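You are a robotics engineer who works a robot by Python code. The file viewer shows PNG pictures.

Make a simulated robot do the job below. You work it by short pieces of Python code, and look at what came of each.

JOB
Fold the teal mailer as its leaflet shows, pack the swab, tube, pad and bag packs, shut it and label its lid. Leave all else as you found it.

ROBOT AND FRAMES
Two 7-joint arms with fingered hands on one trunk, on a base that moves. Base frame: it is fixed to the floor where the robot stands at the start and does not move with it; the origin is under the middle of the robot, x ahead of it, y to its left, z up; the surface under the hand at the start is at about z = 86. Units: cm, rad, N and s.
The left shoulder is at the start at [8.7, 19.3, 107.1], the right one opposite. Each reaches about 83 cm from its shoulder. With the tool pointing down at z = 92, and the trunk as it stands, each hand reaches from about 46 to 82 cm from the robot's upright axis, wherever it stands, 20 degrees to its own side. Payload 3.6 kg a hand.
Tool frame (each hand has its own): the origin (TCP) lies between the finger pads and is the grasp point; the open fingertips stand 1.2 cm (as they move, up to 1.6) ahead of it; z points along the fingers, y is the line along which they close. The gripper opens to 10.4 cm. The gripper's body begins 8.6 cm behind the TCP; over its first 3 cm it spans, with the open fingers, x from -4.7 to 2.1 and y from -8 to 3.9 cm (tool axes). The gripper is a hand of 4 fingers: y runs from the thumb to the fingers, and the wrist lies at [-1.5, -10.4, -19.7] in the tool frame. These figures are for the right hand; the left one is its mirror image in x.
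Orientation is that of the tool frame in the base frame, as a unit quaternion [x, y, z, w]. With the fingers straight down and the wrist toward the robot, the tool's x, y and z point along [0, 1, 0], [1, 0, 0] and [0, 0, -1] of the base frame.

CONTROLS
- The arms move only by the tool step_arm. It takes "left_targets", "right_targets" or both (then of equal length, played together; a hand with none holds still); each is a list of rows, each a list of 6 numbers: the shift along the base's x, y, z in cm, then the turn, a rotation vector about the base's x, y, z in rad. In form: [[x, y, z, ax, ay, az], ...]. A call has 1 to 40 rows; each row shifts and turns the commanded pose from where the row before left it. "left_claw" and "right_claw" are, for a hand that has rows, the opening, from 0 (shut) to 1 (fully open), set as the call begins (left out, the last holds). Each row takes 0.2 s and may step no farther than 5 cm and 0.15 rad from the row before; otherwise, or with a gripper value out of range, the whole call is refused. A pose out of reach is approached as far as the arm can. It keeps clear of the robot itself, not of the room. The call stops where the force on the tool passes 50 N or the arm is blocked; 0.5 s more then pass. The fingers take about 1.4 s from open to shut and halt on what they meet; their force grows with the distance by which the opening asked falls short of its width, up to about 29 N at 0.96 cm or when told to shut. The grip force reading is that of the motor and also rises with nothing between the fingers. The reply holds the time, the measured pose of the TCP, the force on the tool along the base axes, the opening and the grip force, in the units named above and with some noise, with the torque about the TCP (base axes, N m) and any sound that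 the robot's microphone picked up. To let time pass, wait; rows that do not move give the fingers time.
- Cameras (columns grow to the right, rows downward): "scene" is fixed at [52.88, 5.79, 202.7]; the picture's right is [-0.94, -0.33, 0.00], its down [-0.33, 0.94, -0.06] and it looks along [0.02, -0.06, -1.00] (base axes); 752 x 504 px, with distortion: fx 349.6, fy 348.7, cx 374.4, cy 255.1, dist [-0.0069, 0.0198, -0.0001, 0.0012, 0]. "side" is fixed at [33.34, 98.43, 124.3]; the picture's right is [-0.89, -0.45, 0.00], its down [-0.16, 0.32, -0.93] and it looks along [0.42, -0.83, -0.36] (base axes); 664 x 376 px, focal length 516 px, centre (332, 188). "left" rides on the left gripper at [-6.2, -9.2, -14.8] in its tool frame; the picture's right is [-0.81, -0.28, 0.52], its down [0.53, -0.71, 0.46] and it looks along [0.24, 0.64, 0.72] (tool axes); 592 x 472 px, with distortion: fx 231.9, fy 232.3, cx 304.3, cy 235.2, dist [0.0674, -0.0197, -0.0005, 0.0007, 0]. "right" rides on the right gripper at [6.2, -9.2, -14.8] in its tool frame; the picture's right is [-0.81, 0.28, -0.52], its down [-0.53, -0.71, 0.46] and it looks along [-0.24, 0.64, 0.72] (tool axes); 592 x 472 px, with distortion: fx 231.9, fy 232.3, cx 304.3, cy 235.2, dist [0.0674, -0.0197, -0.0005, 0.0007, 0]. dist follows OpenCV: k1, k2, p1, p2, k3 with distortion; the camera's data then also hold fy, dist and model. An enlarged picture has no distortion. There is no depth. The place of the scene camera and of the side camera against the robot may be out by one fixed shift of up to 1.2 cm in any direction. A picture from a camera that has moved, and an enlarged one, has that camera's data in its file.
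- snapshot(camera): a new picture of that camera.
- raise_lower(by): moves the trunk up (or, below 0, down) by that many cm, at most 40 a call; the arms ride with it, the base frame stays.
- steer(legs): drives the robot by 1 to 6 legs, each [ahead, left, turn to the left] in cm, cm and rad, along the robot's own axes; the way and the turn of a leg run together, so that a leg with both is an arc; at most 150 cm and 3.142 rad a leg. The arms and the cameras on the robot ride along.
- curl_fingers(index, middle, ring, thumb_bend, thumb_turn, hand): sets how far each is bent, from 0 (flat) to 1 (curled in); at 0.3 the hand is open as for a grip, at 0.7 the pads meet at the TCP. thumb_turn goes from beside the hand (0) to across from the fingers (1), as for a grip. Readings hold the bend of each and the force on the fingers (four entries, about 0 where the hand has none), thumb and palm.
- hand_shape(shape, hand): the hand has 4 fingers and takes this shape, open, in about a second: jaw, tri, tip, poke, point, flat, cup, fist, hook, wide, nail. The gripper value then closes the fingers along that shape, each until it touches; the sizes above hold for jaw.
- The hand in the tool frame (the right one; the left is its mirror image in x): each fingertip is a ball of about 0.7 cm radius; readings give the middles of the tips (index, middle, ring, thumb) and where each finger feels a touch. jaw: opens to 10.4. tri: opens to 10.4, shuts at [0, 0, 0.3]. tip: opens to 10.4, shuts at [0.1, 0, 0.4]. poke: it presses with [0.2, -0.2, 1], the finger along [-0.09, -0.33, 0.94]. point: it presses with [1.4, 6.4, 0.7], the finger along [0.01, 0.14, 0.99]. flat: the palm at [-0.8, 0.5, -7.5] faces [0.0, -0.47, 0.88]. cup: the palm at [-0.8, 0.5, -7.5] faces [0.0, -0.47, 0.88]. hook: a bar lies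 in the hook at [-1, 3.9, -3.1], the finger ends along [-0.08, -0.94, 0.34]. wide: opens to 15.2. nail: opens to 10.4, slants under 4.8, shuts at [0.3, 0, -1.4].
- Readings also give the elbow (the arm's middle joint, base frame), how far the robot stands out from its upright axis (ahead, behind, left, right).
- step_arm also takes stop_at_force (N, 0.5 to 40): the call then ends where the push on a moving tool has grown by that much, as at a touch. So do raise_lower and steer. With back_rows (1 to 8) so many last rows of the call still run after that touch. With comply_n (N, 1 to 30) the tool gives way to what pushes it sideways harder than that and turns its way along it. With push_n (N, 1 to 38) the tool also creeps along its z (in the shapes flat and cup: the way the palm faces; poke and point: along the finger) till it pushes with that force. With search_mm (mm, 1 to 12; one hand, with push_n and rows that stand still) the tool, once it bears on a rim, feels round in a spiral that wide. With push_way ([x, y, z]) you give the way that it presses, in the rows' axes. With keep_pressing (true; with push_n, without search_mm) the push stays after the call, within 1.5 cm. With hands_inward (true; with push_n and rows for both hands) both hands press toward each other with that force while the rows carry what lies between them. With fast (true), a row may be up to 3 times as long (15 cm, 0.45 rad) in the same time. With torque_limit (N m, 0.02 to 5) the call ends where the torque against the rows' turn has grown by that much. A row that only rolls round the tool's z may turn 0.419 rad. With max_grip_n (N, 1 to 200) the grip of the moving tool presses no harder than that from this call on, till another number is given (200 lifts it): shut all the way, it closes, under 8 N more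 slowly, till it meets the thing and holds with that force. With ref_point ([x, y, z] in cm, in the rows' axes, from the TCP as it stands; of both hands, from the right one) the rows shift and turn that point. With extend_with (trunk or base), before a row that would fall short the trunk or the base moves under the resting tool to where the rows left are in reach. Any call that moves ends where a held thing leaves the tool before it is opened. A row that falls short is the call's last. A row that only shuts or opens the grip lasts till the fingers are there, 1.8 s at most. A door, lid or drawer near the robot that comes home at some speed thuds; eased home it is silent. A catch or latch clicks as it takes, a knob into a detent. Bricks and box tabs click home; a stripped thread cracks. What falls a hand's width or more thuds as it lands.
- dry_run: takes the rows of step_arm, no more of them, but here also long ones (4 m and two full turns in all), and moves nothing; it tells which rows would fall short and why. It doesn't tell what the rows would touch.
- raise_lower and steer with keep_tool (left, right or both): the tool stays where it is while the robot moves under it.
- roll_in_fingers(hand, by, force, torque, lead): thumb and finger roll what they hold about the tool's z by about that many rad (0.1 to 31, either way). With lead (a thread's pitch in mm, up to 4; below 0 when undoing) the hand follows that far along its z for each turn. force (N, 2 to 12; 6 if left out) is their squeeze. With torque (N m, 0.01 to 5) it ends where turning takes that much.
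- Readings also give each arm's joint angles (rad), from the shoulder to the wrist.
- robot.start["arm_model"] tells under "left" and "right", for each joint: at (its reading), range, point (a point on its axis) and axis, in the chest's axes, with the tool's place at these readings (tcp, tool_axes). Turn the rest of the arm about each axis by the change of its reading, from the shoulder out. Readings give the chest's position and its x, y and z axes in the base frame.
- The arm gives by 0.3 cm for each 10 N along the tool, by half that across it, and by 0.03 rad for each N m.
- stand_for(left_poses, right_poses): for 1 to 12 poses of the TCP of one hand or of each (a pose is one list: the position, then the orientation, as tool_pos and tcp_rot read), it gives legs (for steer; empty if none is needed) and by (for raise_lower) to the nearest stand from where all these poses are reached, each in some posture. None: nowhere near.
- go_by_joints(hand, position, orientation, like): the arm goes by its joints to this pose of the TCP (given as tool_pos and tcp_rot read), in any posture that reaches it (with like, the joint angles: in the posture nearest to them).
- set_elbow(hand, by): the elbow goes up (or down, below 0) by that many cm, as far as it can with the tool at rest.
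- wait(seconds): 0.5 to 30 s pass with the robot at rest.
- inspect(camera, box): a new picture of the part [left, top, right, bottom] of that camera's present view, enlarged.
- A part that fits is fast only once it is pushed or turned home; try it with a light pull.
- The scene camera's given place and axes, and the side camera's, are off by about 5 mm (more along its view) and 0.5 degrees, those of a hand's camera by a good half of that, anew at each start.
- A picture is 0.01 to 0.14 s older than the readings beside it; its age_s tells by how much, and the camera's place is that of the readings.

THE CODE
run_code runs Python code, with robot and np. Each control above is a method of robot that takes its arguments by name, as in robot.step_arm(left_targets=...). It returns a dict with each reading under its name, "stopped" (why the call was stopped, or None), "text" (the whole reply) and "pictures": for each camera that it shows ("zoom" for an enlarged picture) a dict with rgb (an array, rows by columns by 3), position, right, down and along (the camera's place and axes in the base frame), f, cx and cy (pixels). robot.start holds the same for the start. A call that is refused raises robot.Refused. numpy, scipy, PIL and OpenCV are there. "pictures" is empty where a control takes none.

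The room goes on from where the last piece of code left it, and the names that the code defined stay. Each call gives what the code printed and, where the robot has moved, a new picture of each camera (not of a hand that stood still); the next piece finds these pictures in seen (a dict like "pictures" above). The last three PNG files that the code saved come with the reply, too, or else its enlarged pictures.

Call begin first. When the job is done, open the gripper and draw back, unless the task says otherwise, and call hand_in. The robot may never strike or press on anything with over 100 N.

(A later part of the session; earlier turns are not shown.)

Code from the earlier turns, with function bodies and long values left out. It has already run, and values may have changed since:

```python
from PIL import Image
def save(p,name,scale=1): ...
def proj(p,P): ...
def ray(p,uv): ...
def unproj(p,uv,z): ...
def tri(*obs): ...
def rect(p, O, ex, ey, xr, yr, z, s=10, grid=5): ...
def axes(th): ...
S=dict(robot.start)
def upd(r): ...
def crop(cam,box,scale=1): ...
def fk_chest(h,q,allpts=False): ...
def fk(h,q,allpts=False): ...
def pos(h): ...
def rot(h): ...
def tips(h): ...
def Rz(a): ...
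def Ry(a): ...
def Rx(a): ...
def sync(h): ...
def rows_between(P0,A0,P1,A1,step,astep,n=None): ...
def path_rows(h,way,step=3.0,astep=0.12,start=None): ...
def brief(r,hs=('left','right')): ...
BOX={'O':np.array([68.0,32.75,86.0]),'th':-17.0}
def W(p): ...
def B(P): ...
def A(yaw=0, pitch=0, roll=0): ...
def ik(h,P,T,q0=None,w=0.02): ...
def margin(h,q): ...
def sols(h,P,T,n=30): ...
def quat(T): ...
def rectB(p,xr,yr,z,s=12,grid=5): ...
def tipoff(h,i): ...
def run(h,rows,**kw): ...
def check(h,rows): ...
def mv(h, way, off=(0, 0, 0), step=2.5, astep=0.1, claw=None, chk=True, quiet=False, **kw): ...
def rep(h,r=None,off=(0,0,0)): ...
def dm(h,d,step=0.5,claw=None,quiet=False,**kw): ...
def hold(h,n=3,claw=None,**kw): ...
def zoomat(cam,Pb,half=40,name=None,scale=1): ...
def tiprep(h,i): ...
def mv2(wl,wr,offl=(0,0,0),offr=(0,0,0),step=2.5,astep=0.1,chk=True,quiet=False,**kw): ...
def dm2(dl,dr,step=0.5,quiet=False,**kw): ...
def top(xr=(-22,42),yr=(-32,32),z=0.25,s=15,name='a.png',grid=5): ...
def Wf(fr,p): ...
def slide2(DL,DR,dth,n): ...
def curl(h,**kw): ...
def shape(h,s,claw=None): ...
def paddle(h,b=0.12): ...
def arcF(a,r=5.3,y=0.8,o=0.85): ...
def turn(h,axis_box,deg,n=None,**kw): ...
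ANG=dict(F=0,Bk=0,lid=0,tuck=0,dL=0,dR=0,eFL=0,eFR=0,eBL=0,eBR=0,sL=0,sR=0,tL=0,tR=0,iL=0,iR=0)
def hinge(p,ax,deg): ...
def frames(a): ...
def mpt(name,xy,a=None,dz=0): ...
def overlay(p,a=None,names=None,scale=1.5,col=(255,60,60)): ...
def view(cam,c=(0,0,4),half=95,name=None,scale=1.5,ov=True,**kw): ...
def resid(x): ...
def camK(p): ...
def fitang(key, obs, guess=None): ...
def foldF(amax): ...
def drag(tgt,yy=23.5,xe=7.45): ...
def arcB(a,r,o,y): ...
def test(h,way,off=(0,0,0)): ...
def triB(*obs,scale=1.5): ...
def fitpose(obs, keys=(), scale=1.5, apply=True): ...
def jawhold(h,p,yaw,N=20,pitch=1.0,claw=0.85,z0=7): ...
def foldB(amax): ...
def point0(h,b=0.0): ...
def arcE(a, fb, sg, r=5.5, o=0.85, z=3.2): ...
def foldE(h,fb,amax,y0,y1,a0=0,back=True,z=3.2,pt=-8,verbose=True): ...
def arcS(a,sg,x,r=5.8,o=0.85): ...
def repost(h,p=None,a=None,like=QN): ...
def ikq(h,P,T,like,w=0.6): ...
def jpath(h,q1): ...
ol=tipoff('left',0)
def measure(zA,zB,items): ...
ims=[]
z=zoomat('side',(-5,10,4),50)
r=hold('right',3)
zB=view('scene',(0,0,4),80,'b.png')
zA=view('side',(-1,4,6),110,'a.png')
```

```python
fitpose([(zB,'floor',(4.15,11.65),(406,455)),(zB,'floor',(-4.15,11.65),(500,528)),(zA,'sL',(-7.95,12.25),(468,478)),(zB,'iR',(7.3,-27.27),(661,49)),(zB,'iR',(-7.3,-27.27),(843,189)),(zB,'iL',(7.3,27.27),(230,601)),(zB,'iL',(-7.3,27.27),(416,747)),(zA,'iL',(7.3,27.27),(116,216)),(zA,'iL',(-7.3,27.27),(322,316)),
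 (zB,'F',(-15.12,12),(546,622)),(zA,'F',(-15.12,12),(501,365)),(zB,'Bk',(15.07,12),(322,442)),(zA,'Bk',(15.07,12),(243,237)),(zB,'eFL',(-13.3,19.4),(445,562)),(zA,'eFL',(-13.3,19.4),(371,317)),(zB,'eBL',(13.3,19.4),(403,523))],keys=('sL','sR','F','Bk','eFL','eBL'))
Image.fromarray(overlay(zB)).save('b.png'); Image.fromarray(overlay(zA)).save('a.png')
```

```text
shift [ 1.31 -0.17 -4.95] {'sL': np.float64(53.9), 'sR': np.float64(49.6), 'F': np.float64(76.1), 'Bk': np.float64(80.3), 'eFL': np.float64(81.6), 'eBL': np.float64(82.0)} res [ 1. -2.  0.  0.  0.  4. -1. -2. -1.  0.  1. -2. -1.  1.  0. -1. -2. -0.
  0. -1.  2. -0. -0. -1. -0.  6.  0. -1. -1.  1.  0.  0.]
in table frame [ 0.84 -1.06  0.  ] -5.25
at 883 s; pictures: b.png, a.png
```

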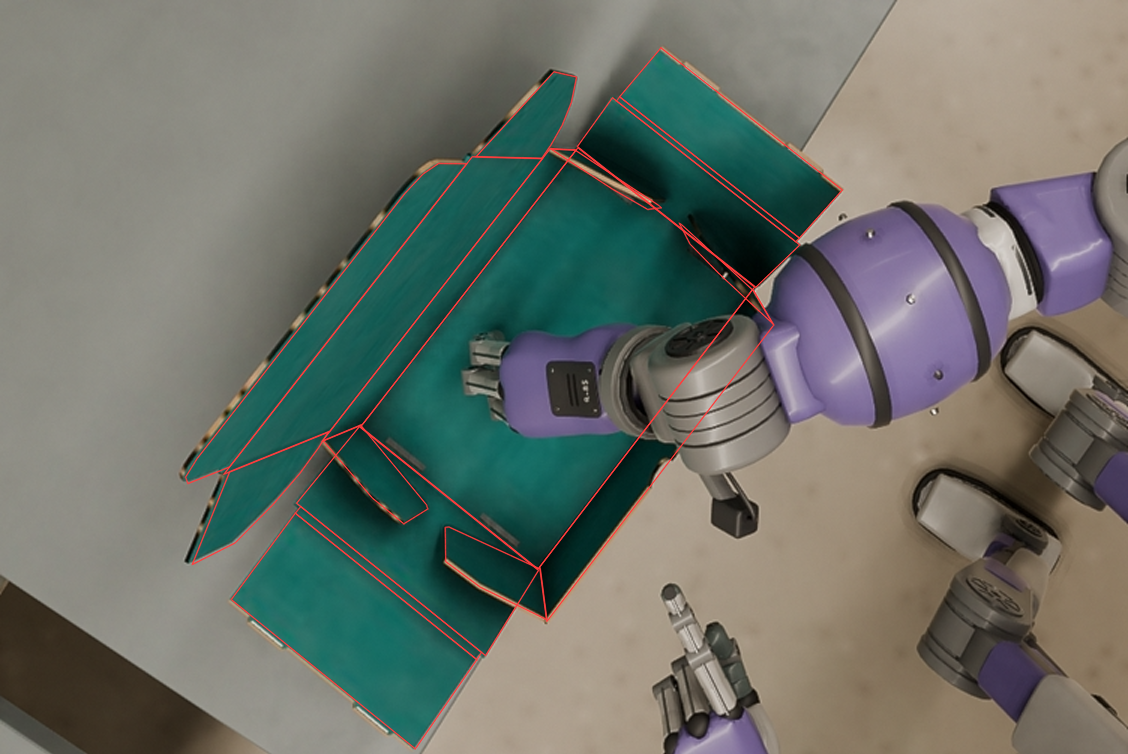

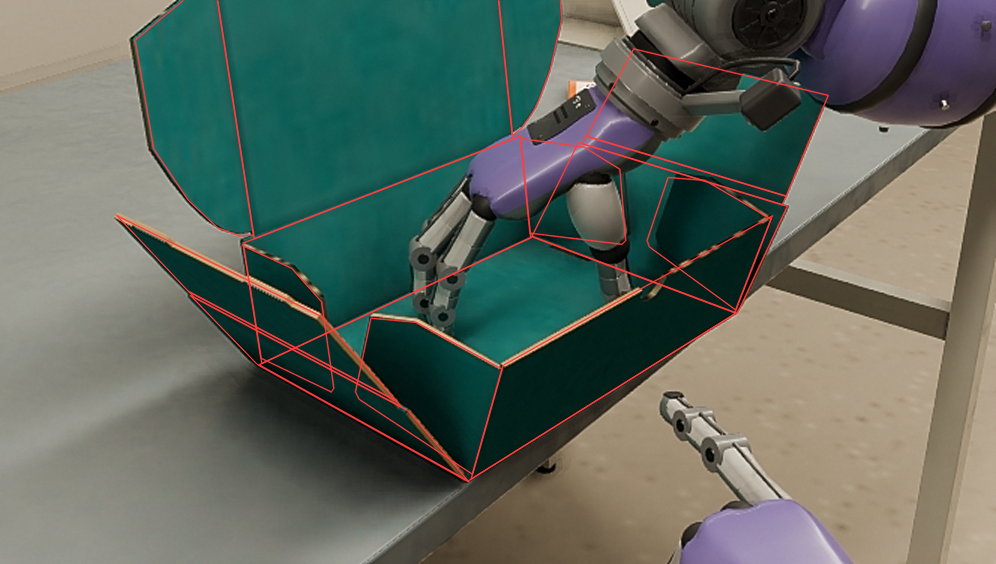

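```python
dm('right',(0,0,1.5),step=0.3,quiet=True)
jawhold('right',(0.0,-3.0),38,N=20,z0=3.0)
mv('left',[((-12,6,4.0),A(-25,35))],off=ol,step=0.8,quiet=True)
for x in(-10,-9.5,-9.1,-8.8,-8.6):
    mv('left',[((x,6,4.0),None)],off=ol,step=0.2,quiet=True,chk=False); tiprep('left',0)
ANG['F']=90; z1=zoomat('side',(-5,10,4),50); i1=overlay(z1,scale=1.0,names=['F','eFL'])
upd(robot.wait(seconds=3))
for x in(-9.0,-9.4,-9.8,-10.5):
    mv('left',[((x,6,4.0),None)],off=ol,step=0.1,quiet=True,chk=False); tiprep('left',0)
ANG['F']=82; z2=zoomat('side',(-5,10,4),50); i2=overlay(z2,scale=1.0,names=['F','eFL'])
Image.fromarray(np.hstack([i1,i2])).save('a.png'); rep('right')
```

```text
right pt [ 0.2  -2.87  1.38] F [-2.7 -2.1 20.1] ff [0.0, 6.8, 0.0, 0.0, 12.7, 0.0] w 8.87 
    [[5.0, -0.6, 1.1], [-3.9, -6.1, 0.9]]
   tip [-10.07   6.12   3.87] F [-1.5 -0.7 -0.2] ff [1.6, 0.0, 0.0, 0.0, 0.1, 0.1]
   tip [-9.4   5.95  4.38] F [-2.3 -0.1 -0.2] ff [2.6, 0.0, 0.0, 0.0, 0.0, 0.0]
   tip [-9.08  5.39  5.  ] F [-2.4  0.   1. ] ff [2.5, 0.0, 0.0, 0.0, 0.1, 0.0]
   tip [-9.15  5.47  5.01] F [-2.1 -1.2  1.3] ff [2.5, 0.0, 0.0, 0.1, 0.0, 0.0]
   tip [-8.88  5.08  4.94] F [-1.4 -0.3 -0.7] ff [0.8, 0.0, 0.1, 0.0, 0.0, 0.0]
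   tip [-8.84  6.26  3.53] F [-0.3  1.4 -0.6] ff [0.4, 0.0, 0.0, 0.1, 0.0, 0.0]
   tip [-9.28  6.01  3.73] F [-0.3  0.  -0.9] ff [1.0, 0.0, 0.0, 0.0, 0.0, 0.1]
   tip [-9.89  5.82  3.89] F [-0.3 -0.5  0.3] ff [0.0, 0.0, 0.0, 0.0, 0.0, 0.0]
   tip [-10.37   6.04   3.95] F [ 1.1 -0.2  0.5] ff [0.0, 0.1, 0.0, 0.0, 0.1, 0.0]
  right pt [ 0.43 -2.8   1.35] F [ 4.1  2.1 18.1] ff [0.1, 2.6, 0.0, 0.1, 15.9, 0.1] w 8.8
at 910 s; pictures: scene, right, left, side, a.png
```

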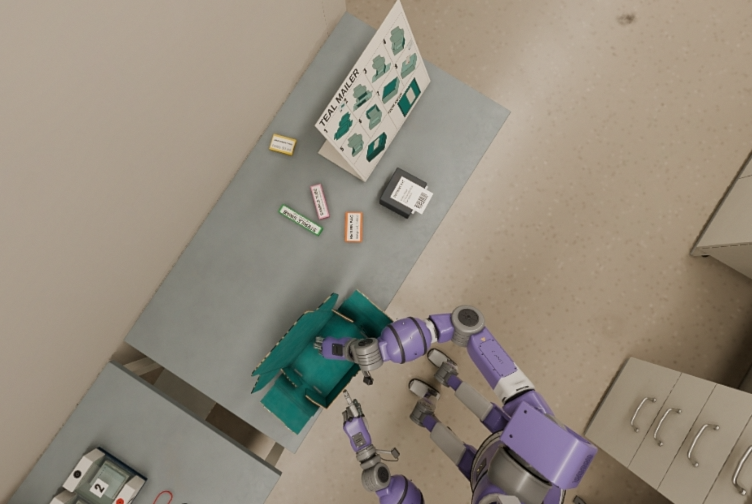

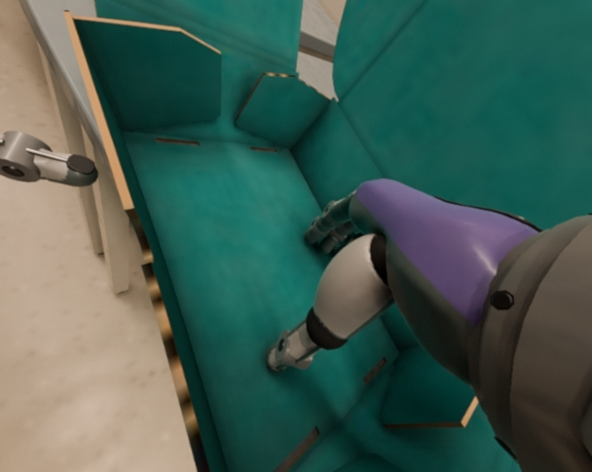

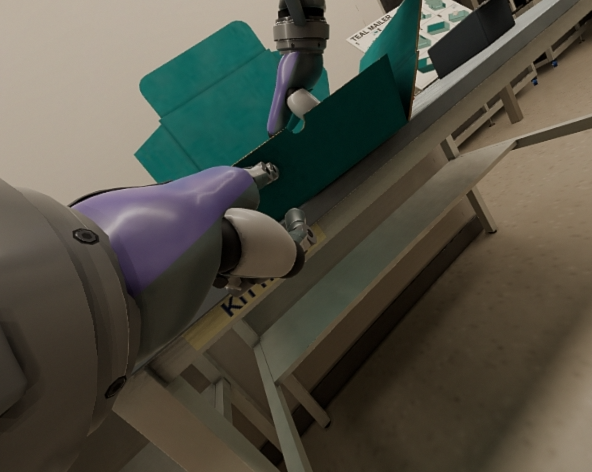

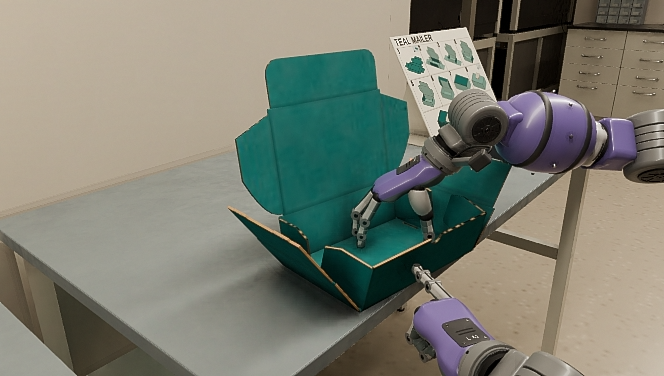

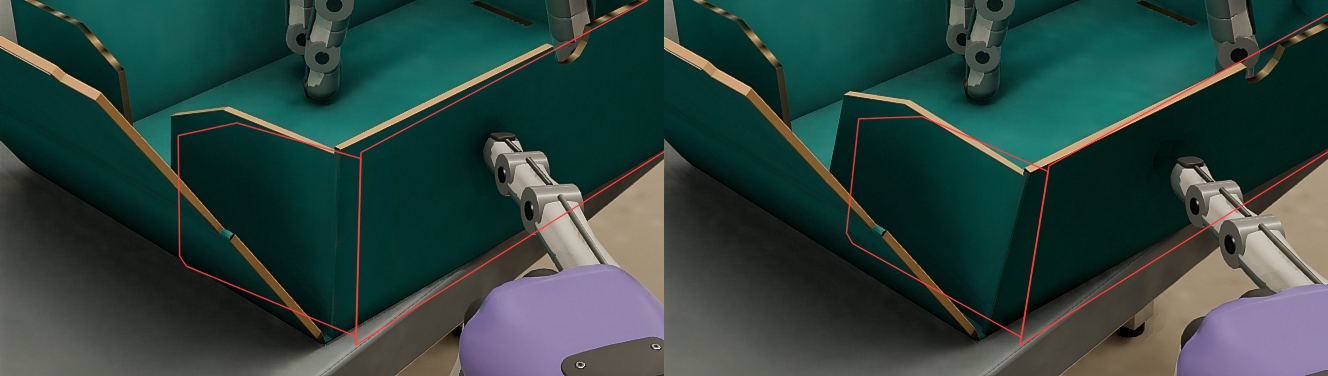

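```python
mv('left',[((-14,8,5),None),((-13,20,9),A(-35,30)),((-7,28,16),A(-60,20))],off=ol,step=1.5,quiet=True); print(S['left_joint angles'],B(S['left_elbow']).round(0))
shape('left','jaw',claw=0.9)
JAW={}
for c in(0.8,0.6,0.45,0.3,0.15,0.05):
    hold('left',5,claw=c); JAW[c]=np.array(S['left_fingertips']); print(c,S['left_width'],S['left_fingertips'])
hold('left',5,claw=0.6)
mv('left',[((-1,29,11),A(-85,30))],step=1.5); print(S['left_joint angles'],B(S['left_elbow']).round(0),B(tips('left')).round(1))
zB=view('scene',(0,3,4),80,'b.png'); rep('right')
```

```text
[0.881, 1.031, -0.138, 1.361, 1.95, -1.428, -1.215] [-44.  43.  21.]
0.8 8.12 [[-0.65, 4.7, 0.39], [1.12, 4.82, 0.36], [2.67, 4.88, -0.02], [-0.03, -4.99, 0.28]]
0.6 6.14 [[-0.61, 3.78, 0.4], [1.13, 3.78, 0.4], [2.7, 3.98, 0.03], [0.02, -3.86, 0.3]]
0.45 4.61 [[-0.6, 3.03, 0.41], [1.11, 2.98, 0.46], [2.7, 3.1, -0.01], [0.04, -3.07, 0.39]]
0.3 3.26 [[-0.53, 2.19, 0.41], [1.09, 2.32, 0.46], [2.73, 2.31, 0.01], [0.01, -2.4, 0.3]]
0.15 1.49 [[-0.61, 1.55, 0.44], [1.11, 1.37, 0.34], [2.84, 1.6, 0.07], [0.02, -1.55, 0.27]]
0.05 0.5 [[-0.53, 0.85, 0.45], [1.11, 0.99, 0.43], [2.78, 1.1, -0.03], [0.09, -1.09, 0.29]]
NOT RUN: left hand would fall short: row 8 (row 8: the arm is stretched; short by 0.3 cm and 0.017 rad; the last pose is in reach with the trunk moved by -5.0 cm; with extend_with the robot looks for a place from which the rows are in reach)
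Traceback (most recent call last):
  File "code80", line 8, in <module>
    mv('left',[((-1,29,11),A(-85,30))],step=1.5); print(S['left_joint angles'],B(S['left_elbow']).round(0),B(tips('left')).round(1))
    ~~^^^^^^^^^^^^^^^^^^^^^^^^^^^^^^^^^^^^^^^^^^
  File "code17", line 29, in mv
    if 'every row' not in t: print('NOT RUN:',t); raise RuntimeError('reach')
                                                  ^^^^^^^^^^^^^^^^^^^^^^^^^^^
RuntimeError: reach
at 932 s; pictures: scene, left, side
```

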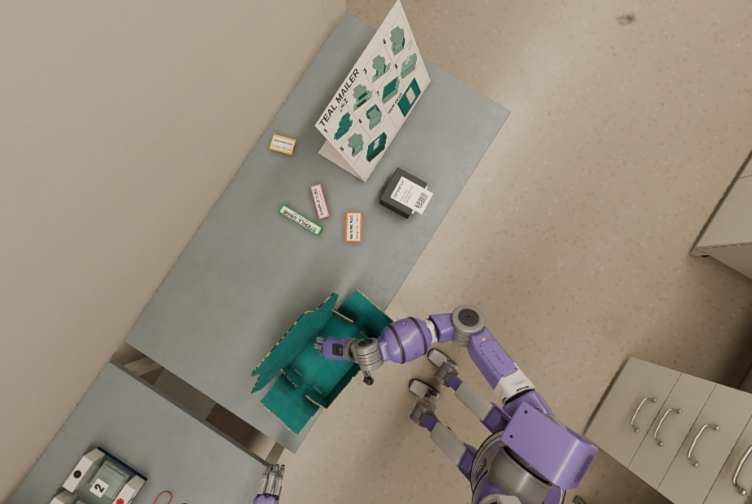

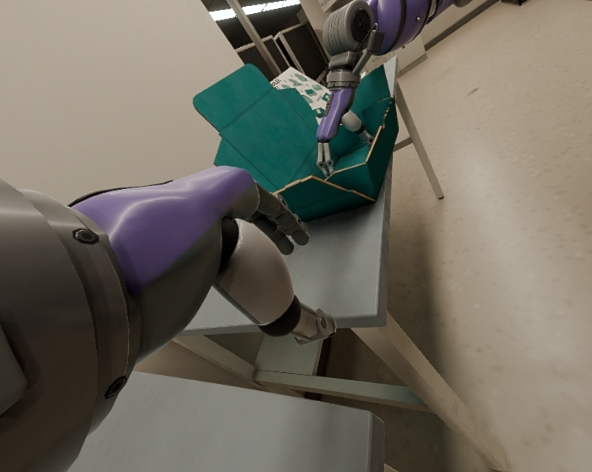

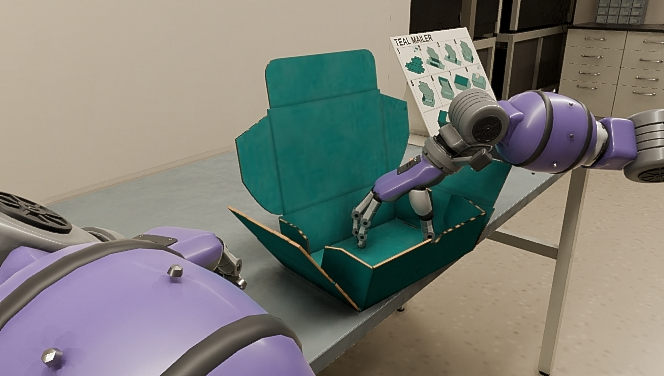

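```python
dm('right',(0,0,2.5),step=0.4,quiet=True)
mv('left',[((-10,32,18),None)],step=1.5,quiet=True)
r=upd(robot.steer(legs=[[8,4,-0.07]],keep_tool='both')); print(r['stopped'],B([*r['robot x, y, heading'][:2],86]),np.degrees(r['robot x, y, heading'][2])-BOX['th']); rep('left'); rep('right')
zB=view('scene',(0,0,4),80,'b.png')
```

```text
None [-48.05928373   0.43123042   0.        ] 0.9771941472394445
  left pt [-10.46  32.02  18.03] F [ 1.   0.8 -0.1] ff [0.0, 0.0, 0.0, 0.0, 0.0, 0.0] w 6.17 
  right pt [-0.03 -2.71  2.76] F [ 0.1  0.3 -0.6] ff [0.1, 0.0, 0.0, 0.0, 0.0, 0.1] w 8.7
at 939 s; pictures: scene, right, left, side, b.png
```

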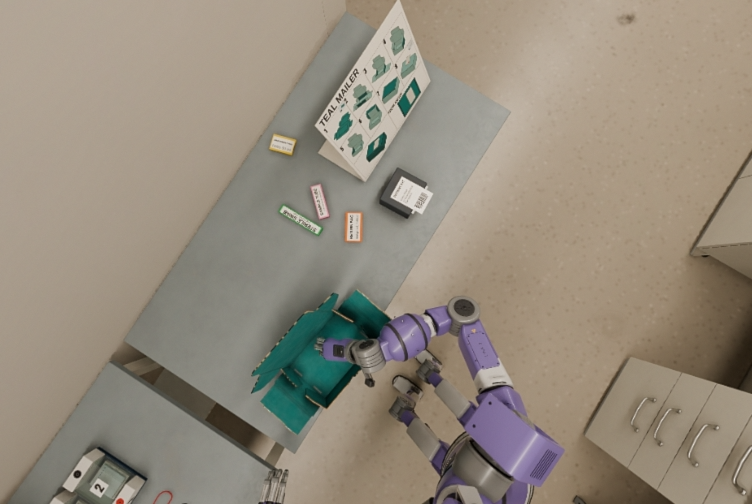

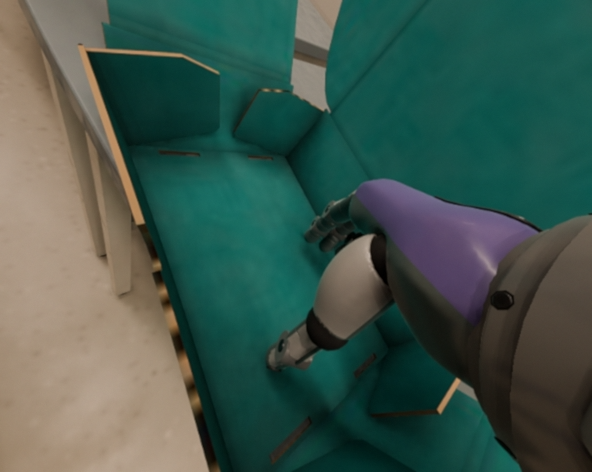

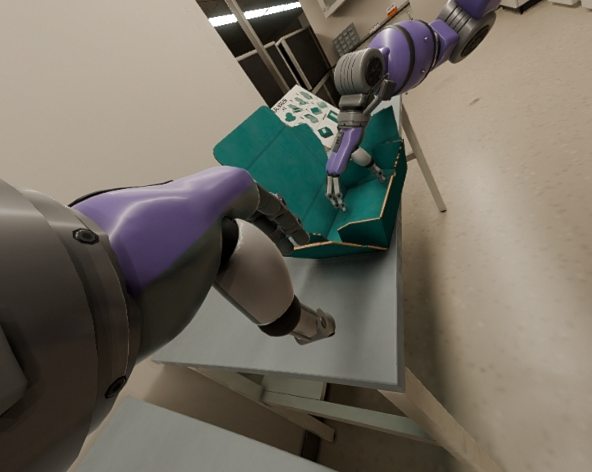

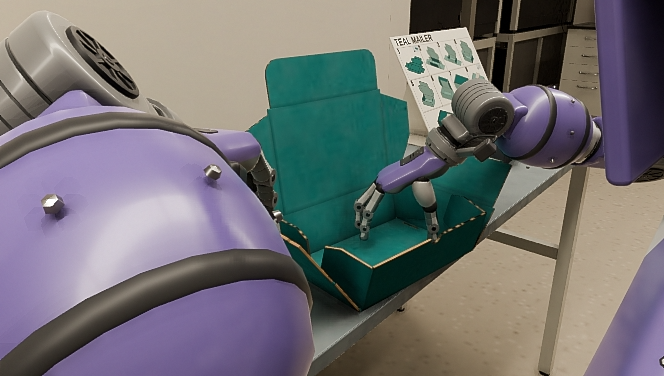

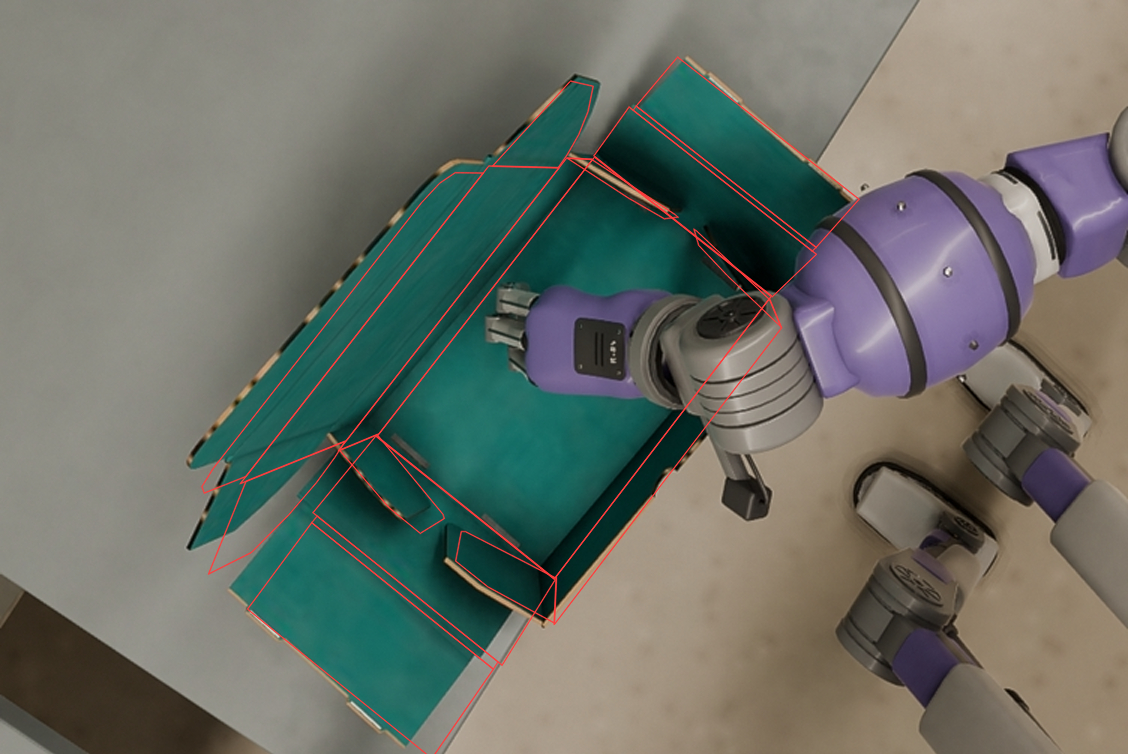

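```python
ANG['F']=77
fitpose([(zB,'floor',(4.15,11.65),(410,451)),(zB,'floor',(-4.15,11.65),(502,528)),(zB,'iR',(7.3,-27.27),(686,57)),(zB,'iL',(7.3,27.27),(229,590)),(zB,'iL',(-7.3,27.27),(406,745)),(zB,'F',(-15.12,12),(542,626)),(zB,'Bk',(15.07,12),(328,436))],keys=('sL','sR','F','Bk'))
jawhold('right',(0.0,-3.0),38,N=28,z0=3.0)
mv('left',[((-1,30,11),A(-88,30))],step=1.5); print(S['left_joint angles'],B(S['left_elbow']).round(0),B(tips('left')).round(1))
zC=view('right',(0,12,5),130,'c.png'); zD=view('left',(0,15,8),150,'b.png')
```

```text
shift [ 0.65  0.09 -2.74] {'sL': np.float64(53.8), 'sR': np.float64(49.1), 'F': np.float64(76.2), 'Bk': np.float64(81.3)} res [ 1. -0. -1.  2. -1. -1.  0. -2. -0.  2.  1. -1.  0. -0.]
in table frame [ 1.5  -1.03  0.  ] -7.98
  right pt [ 0.09 -3.01  1.37] F [-3.  -1.6 29.2] ff [0.1, 11.4, 0.1, 0.0, 17.7, 0.1] w 8.81 
    [[4.8, -0.7, 1.1], [-4.1, -6.2, 0.9]]
  left pt [-0.82 30.15 11.04] F [-0.3 -0.6 -0.5] ff [0.0, 0.0, 0.0, 0.0, 0.0, 0.1] w 6.15 
[1.222, 0.777, -0.323, 1.007, 1.979, -1.836, -1.504] [-27.  40.  20.] [[-1.3 26.6 12.5]
 [ 0.4 26.7 12.5]
 [ 2.1 26.8 12.9]
 [-0.9 33.4  8.9]]
at 951 s; pictures: scene, right, left, side, c.png, b.png
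```

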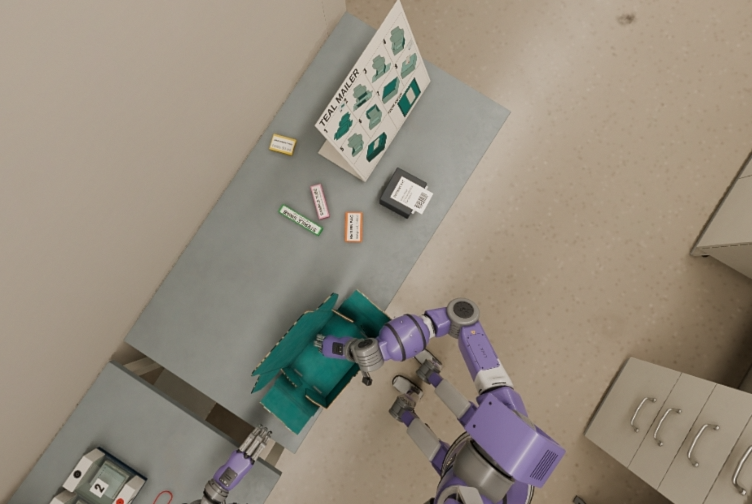

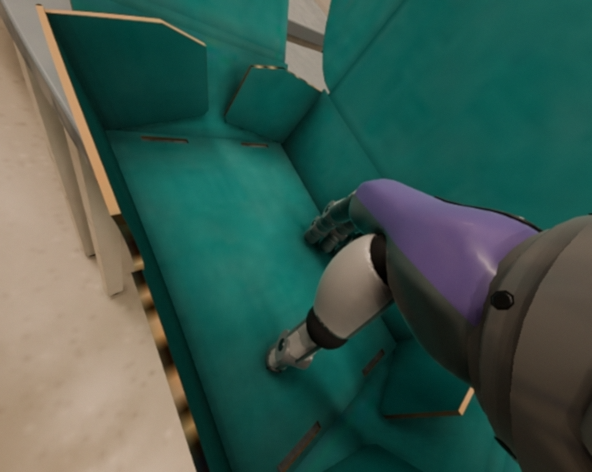

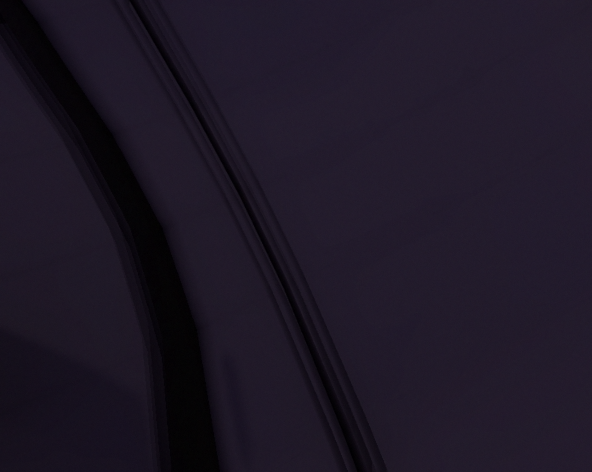

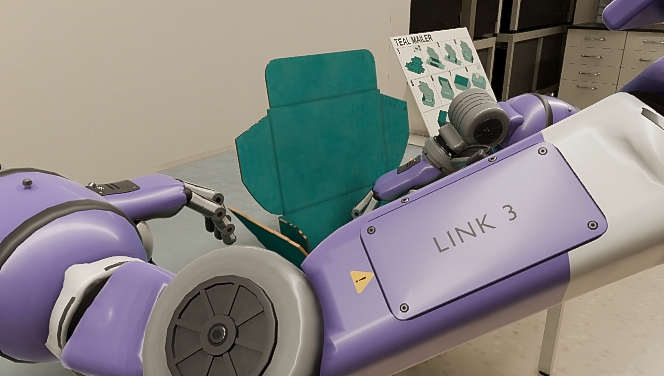

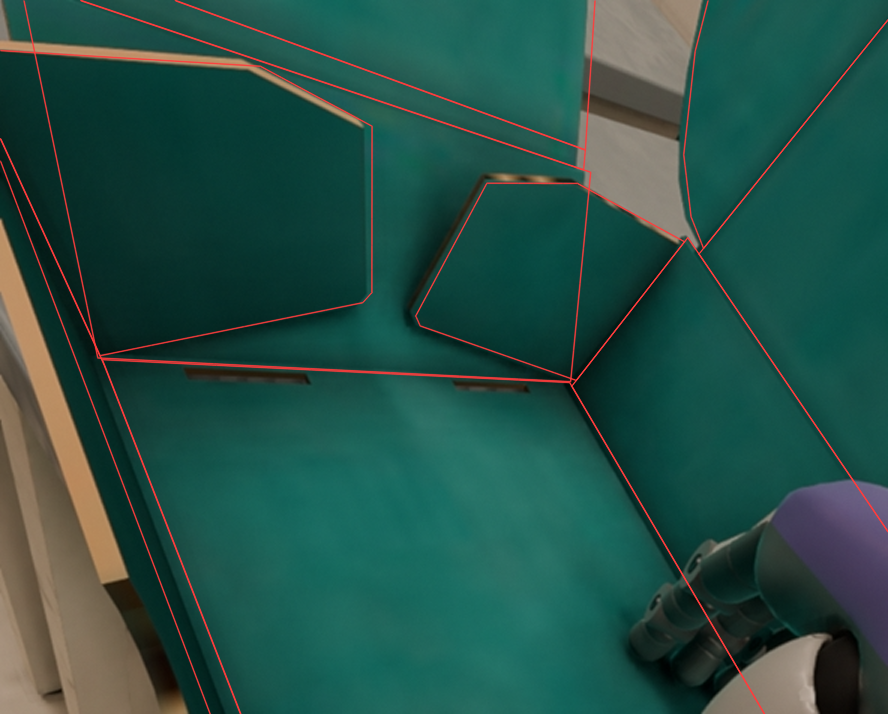

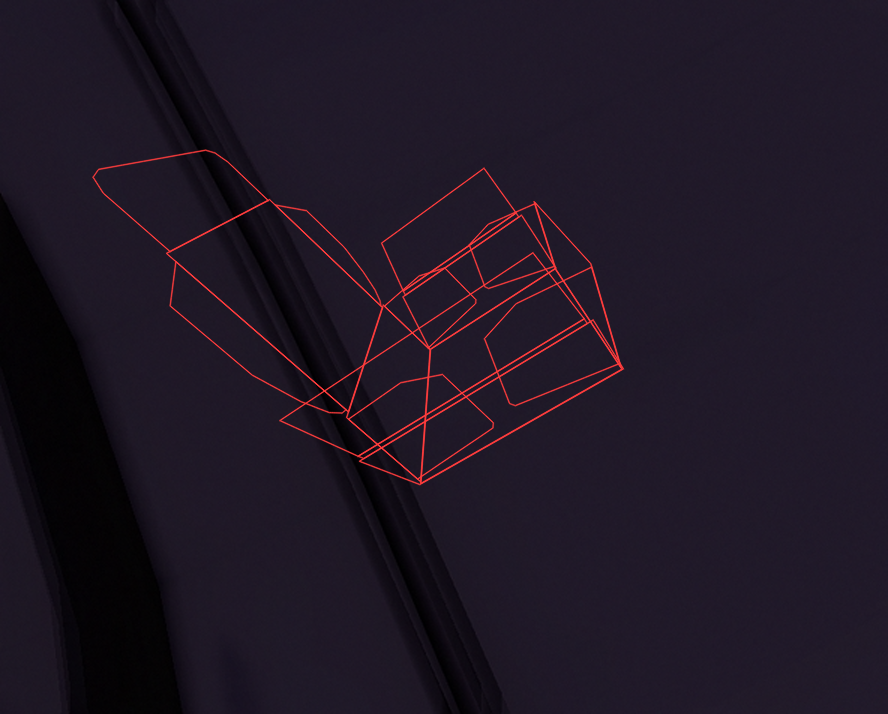

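```python
def arcI(phi,sg,r=5.4,o=0.9,x=0.2,s=90):
    t=np.radians(phi); k=min(1,phi/90)
    y0=12.25+7.35*np.cos(np.radians(s))-0.45*k*k; z0=0.12+7.35*np.sin(np.radians(s))+0.45*np.sin(np.pi*k/2)*(1-k*0.9)
    return (x,sg*(y0-r*np.sin(t)+o*np.cos(t)),z0+r*np.cos(t)+o*np.sin(t))
om=tipoff('left',1)
def st(h,tag=''):
    o='right' if h=='left' else 'left'; T=B(tips(h)); print(tag,'mid',T[1].round(1),'th',T[3].round(1),'F',(np.array(S[h+'_wrist_force'])@Rz(BOX['th'])).round(1),'ff',S[h+'_finger forces'],'| hold',S[o+'_finger forces'][1],S[o+'_finger forces'][4])
for a in [54,64,74,84,89]:
    mv('left',[(arcS(a,1,0.2,r=12.3,o=1.3 if a<70 else 0.95),A(-88,28))],off=om,step=0.6,quiet=True,chk=(a==54)); st('left',a)
ims=[]; ANG['sL']=90
ims.append(overlay(zoomat('right',(0,12,6),130),scale=1.2,names=['sL','F','Bk']))
for ph in [10,20]:
    mv('left',[(arcI(ph,1),None)],off=om,step=0.3,quiet=True,chk=False); st('left',ph)
ims.append(overlay(zoomat('right',(0,12,6),130),scale=1.2,names=['sL','F','Bk']))
Image.fromarray(np.hstack(ims)).save('a.png'); zB=view('scene',(0,8,6),50,'b.png')
```

```text
54 mid [ 0.1 20.5  9.3] th [-1.3 27.3  5.8] F [0.5 0.4 0. ] ff [0.0, 0.3, 0.1, 0.1, 0.0, 0.0] | hold 10.4 18.1
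64 mid [ 0.4 18.9 10.6] th [-1.  25.7  7.2] F [-0.4  0.4 -0.3] ff [0.0, 0.3, 0.0, 0.0, 0.1, 0.1] | hold 10.9 17.6
74 mid [ 0.2 16.4 11.6] th [-1.2 23.2  8.2] F [ 0.2 -0.2 -0.3] ff [0.0, 0.5, 0.0, 0.0, 0.0, 0.0] | hold 10.8 17.9
84 mid [ 0.3 14.5 12.4] th [-1.1 21.3  8.9] F [-0.1  0.5  0.6] ff [0.1, 0.7, 0.0, 0.0, 0.1, 0.0] | hold 11.1 17.7
89 mid [ 0.3 13.4 12.1] th [-1.1 20.2  8.7] F [0.4 1.8 0.2] ff [0.0, 0.8, 0.1, 0.0, 0.0, 0.1] | hold 10.8 18.0
10 mid [ 0.2 12.4 13.2] th [-1.2 19.2  9.7] F [0.8 0.9 0.2] ff [0.0, 0.9, 0.0, 0.0, 0.1, 0.0] | hold 10.9 17.9
20 mid [ 0.  10.9 13.1] th [-1.3 17.9  9.5] F [0.3 1.6 0.1] ff [1.8, 0.0, 0.0, 0.0, 0.0, 0.1] | hold 9.6 18.8
at 961 s; pictures: scene, left, side, a.png, b.png
```

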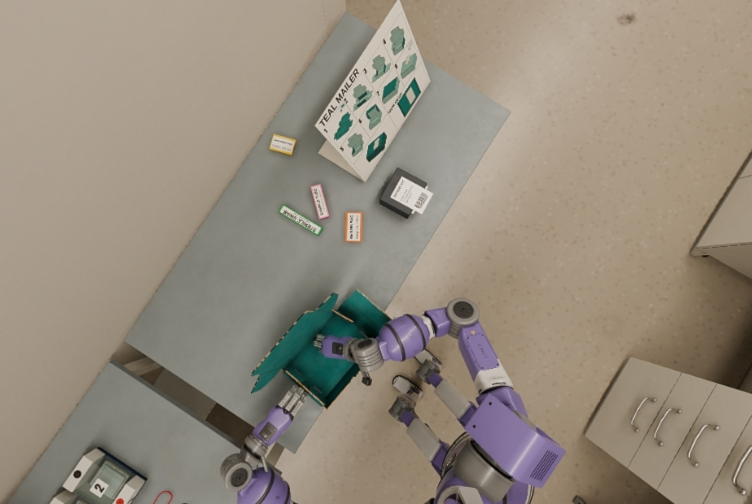

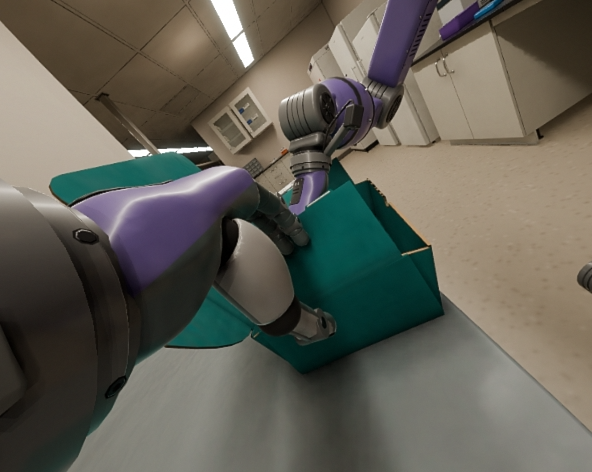

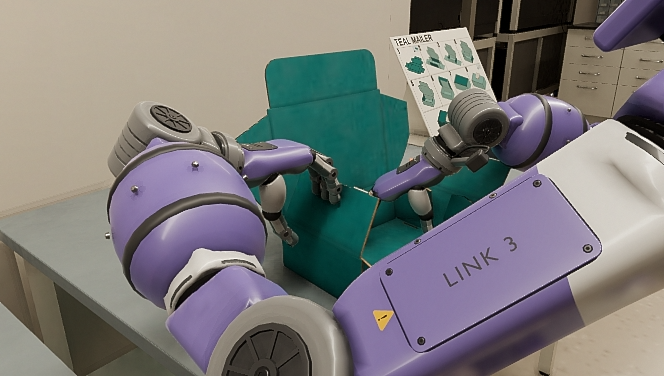

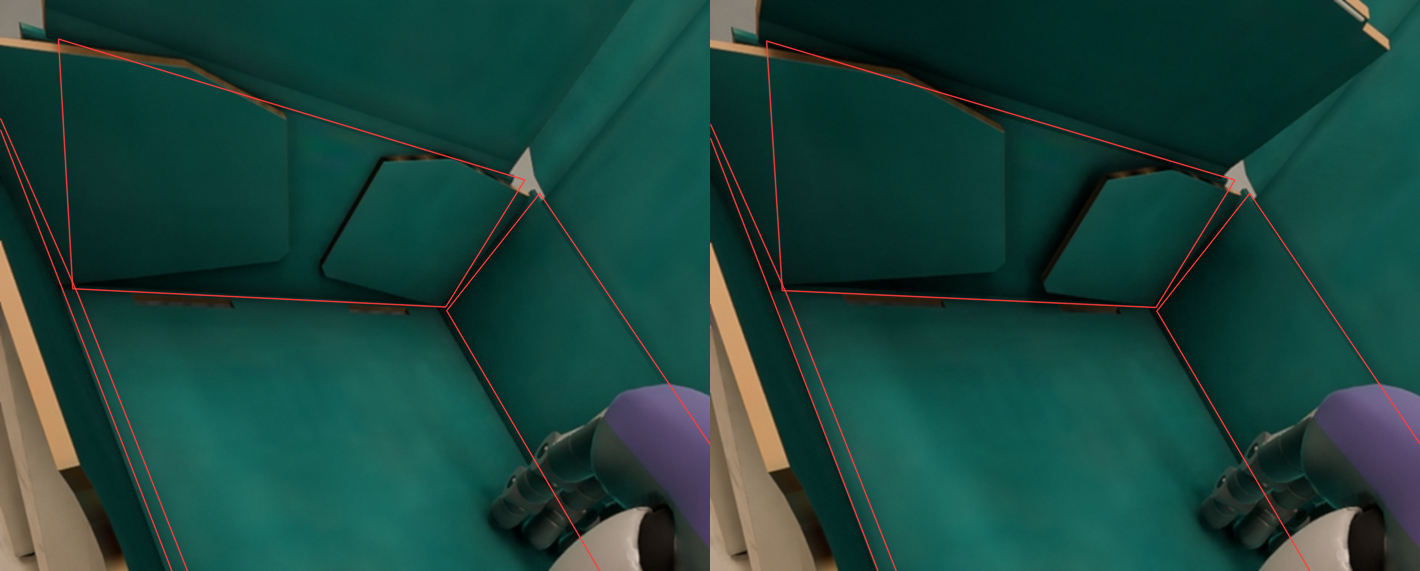

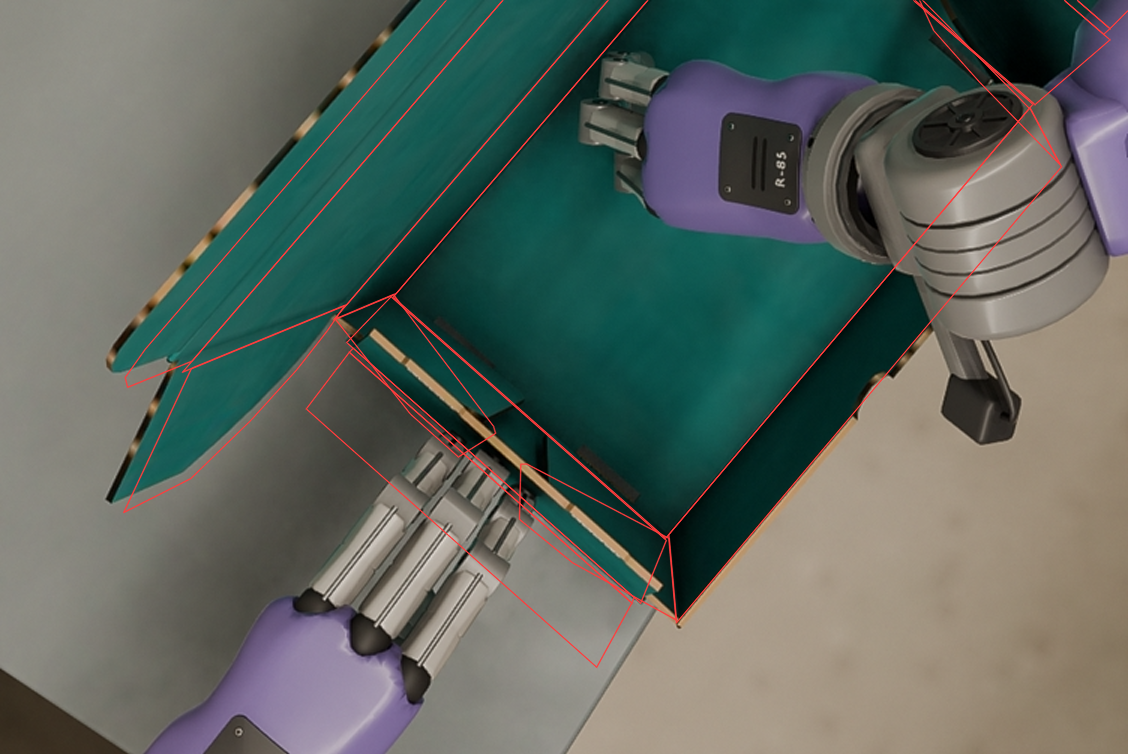

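```python
ims=[]
for ph,pt in [(32,28),(44,28),(56,27),(68,25),(80,22),(90,19)]:
    mv('left',[(arcI(ph,1),A(-88,pt))],off=om,step=0.3,quiet=True,chk=False); st('left',ph)
    if ph in(44,90): ims.append(overlay(zoomat('right',(0,10,6),140),scale=1.2,names=['sL','F','Bk']))
    if sum(S['left_finger forces'])>9: break
Image.fromarray(np.hstack(ims)).save('a.png'); ANG.update(tL=45,iL=45,eBL=90,eFL=90); zB=view('scene',(0,8,6),50,'b.png'); zD=view('left',(-3,11,6),110,'c.png')
```

```text
32 mid [ 0.2  9.9 12.7] th [-1.2 16.9  9.2] F [-0.5  2.3 -0.1] ff [2.2, 0.1, 0.0, 0.0, 0.0, 0.0] | hold 9.4 20.0
44 mid [ 0.2  9.  12.4] th [-1.1 16.   8.9] F [-0.5  2.8  0.7] ff [2.3, 0.1, 0.0, 0.1, 0.0, 0.0] | hold 10.0 18.6
56 mid [ 0.1  8.  11.4] th [-1.3 15.   8. ] F [0.4 1.5 0.9] ff [2.2, 0.0, 0.0, 0.1, 0.0, 0.0] | hold 9.2 19.5
68 mid [ 0.2  7.4 10.5] th [-1.2 14.2  7.5] F [-0.1  1.9  1.7] ff [0.1, 2.9, 0.0, 0.0, 0.0, 0.0] | hold 10.2 18.3
80 mid [0.2 6.7 9.7] th [-1.1 13.9  6.9] F [-1.1  2.2  4.7] ff [0.0, 4.9, 0.0, 0.0, 0.0, 0.0] | hold 11.5 17.6
90 mid [0.3 6.2 8.5] th [-1.  13.8  6. ] F [1.3 2.  7.7] ff [0.0, 7.7, 0.0, 0.0, 0.1, 0.0] | hold 9.4 18.5
at 969 s; pictures: scene, left, side, a.png, b.png, c.png
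```

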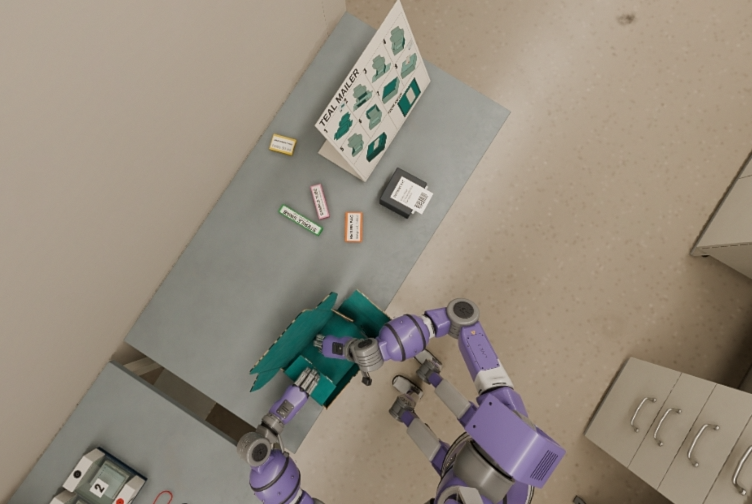

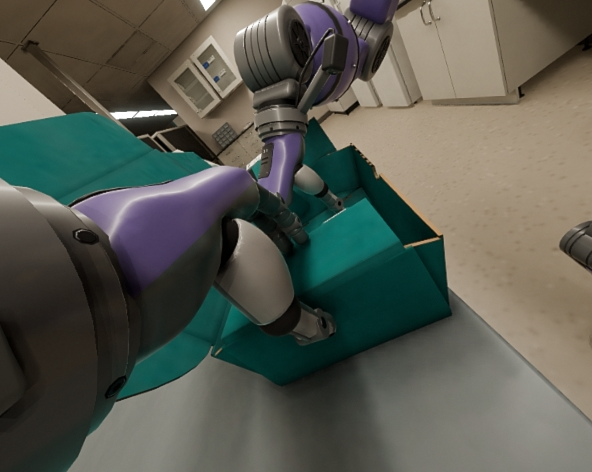

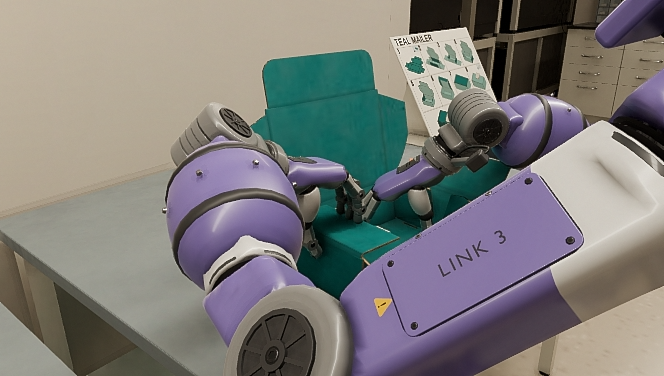

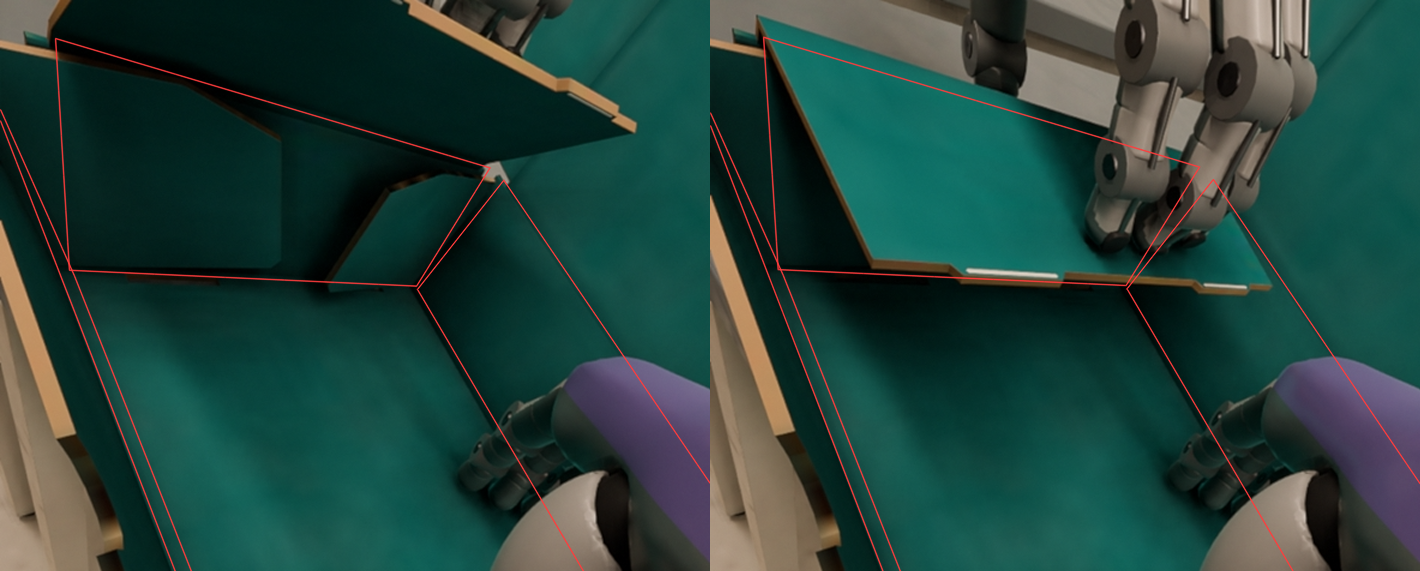

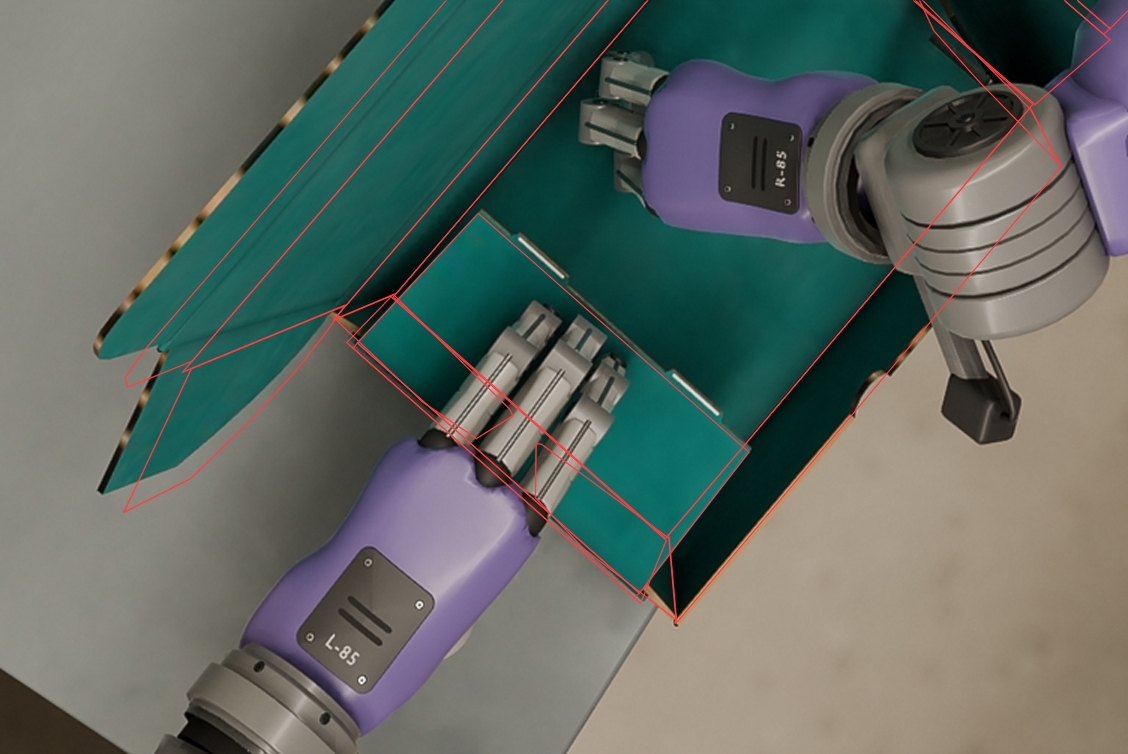

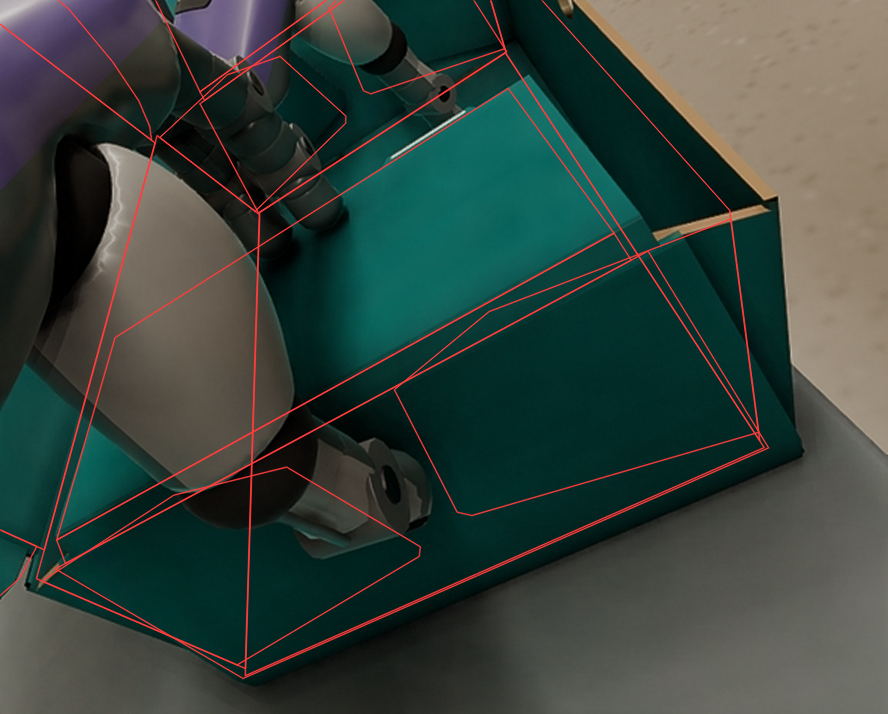

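```python
z=view('left',(-8.5,11.5,7.8),32,'a.png',ov=False); z=view('right',(-7.5,11.5,7.5),45,'b.png',ov=False); z=view('left',(8,12.5,7.8),40,'c.png',ov=False); st('left')
```

```text
mid [0.3 6.2 8.5] th [-1.  13.8  6. ] F [1.3 2.  7.7] ff [0.0, 7.7, 0.0, 0.0, 0.1, 0.0] | hold 9.4 18.5
at 969 s; pictures: a.png, b.png, c.png
```

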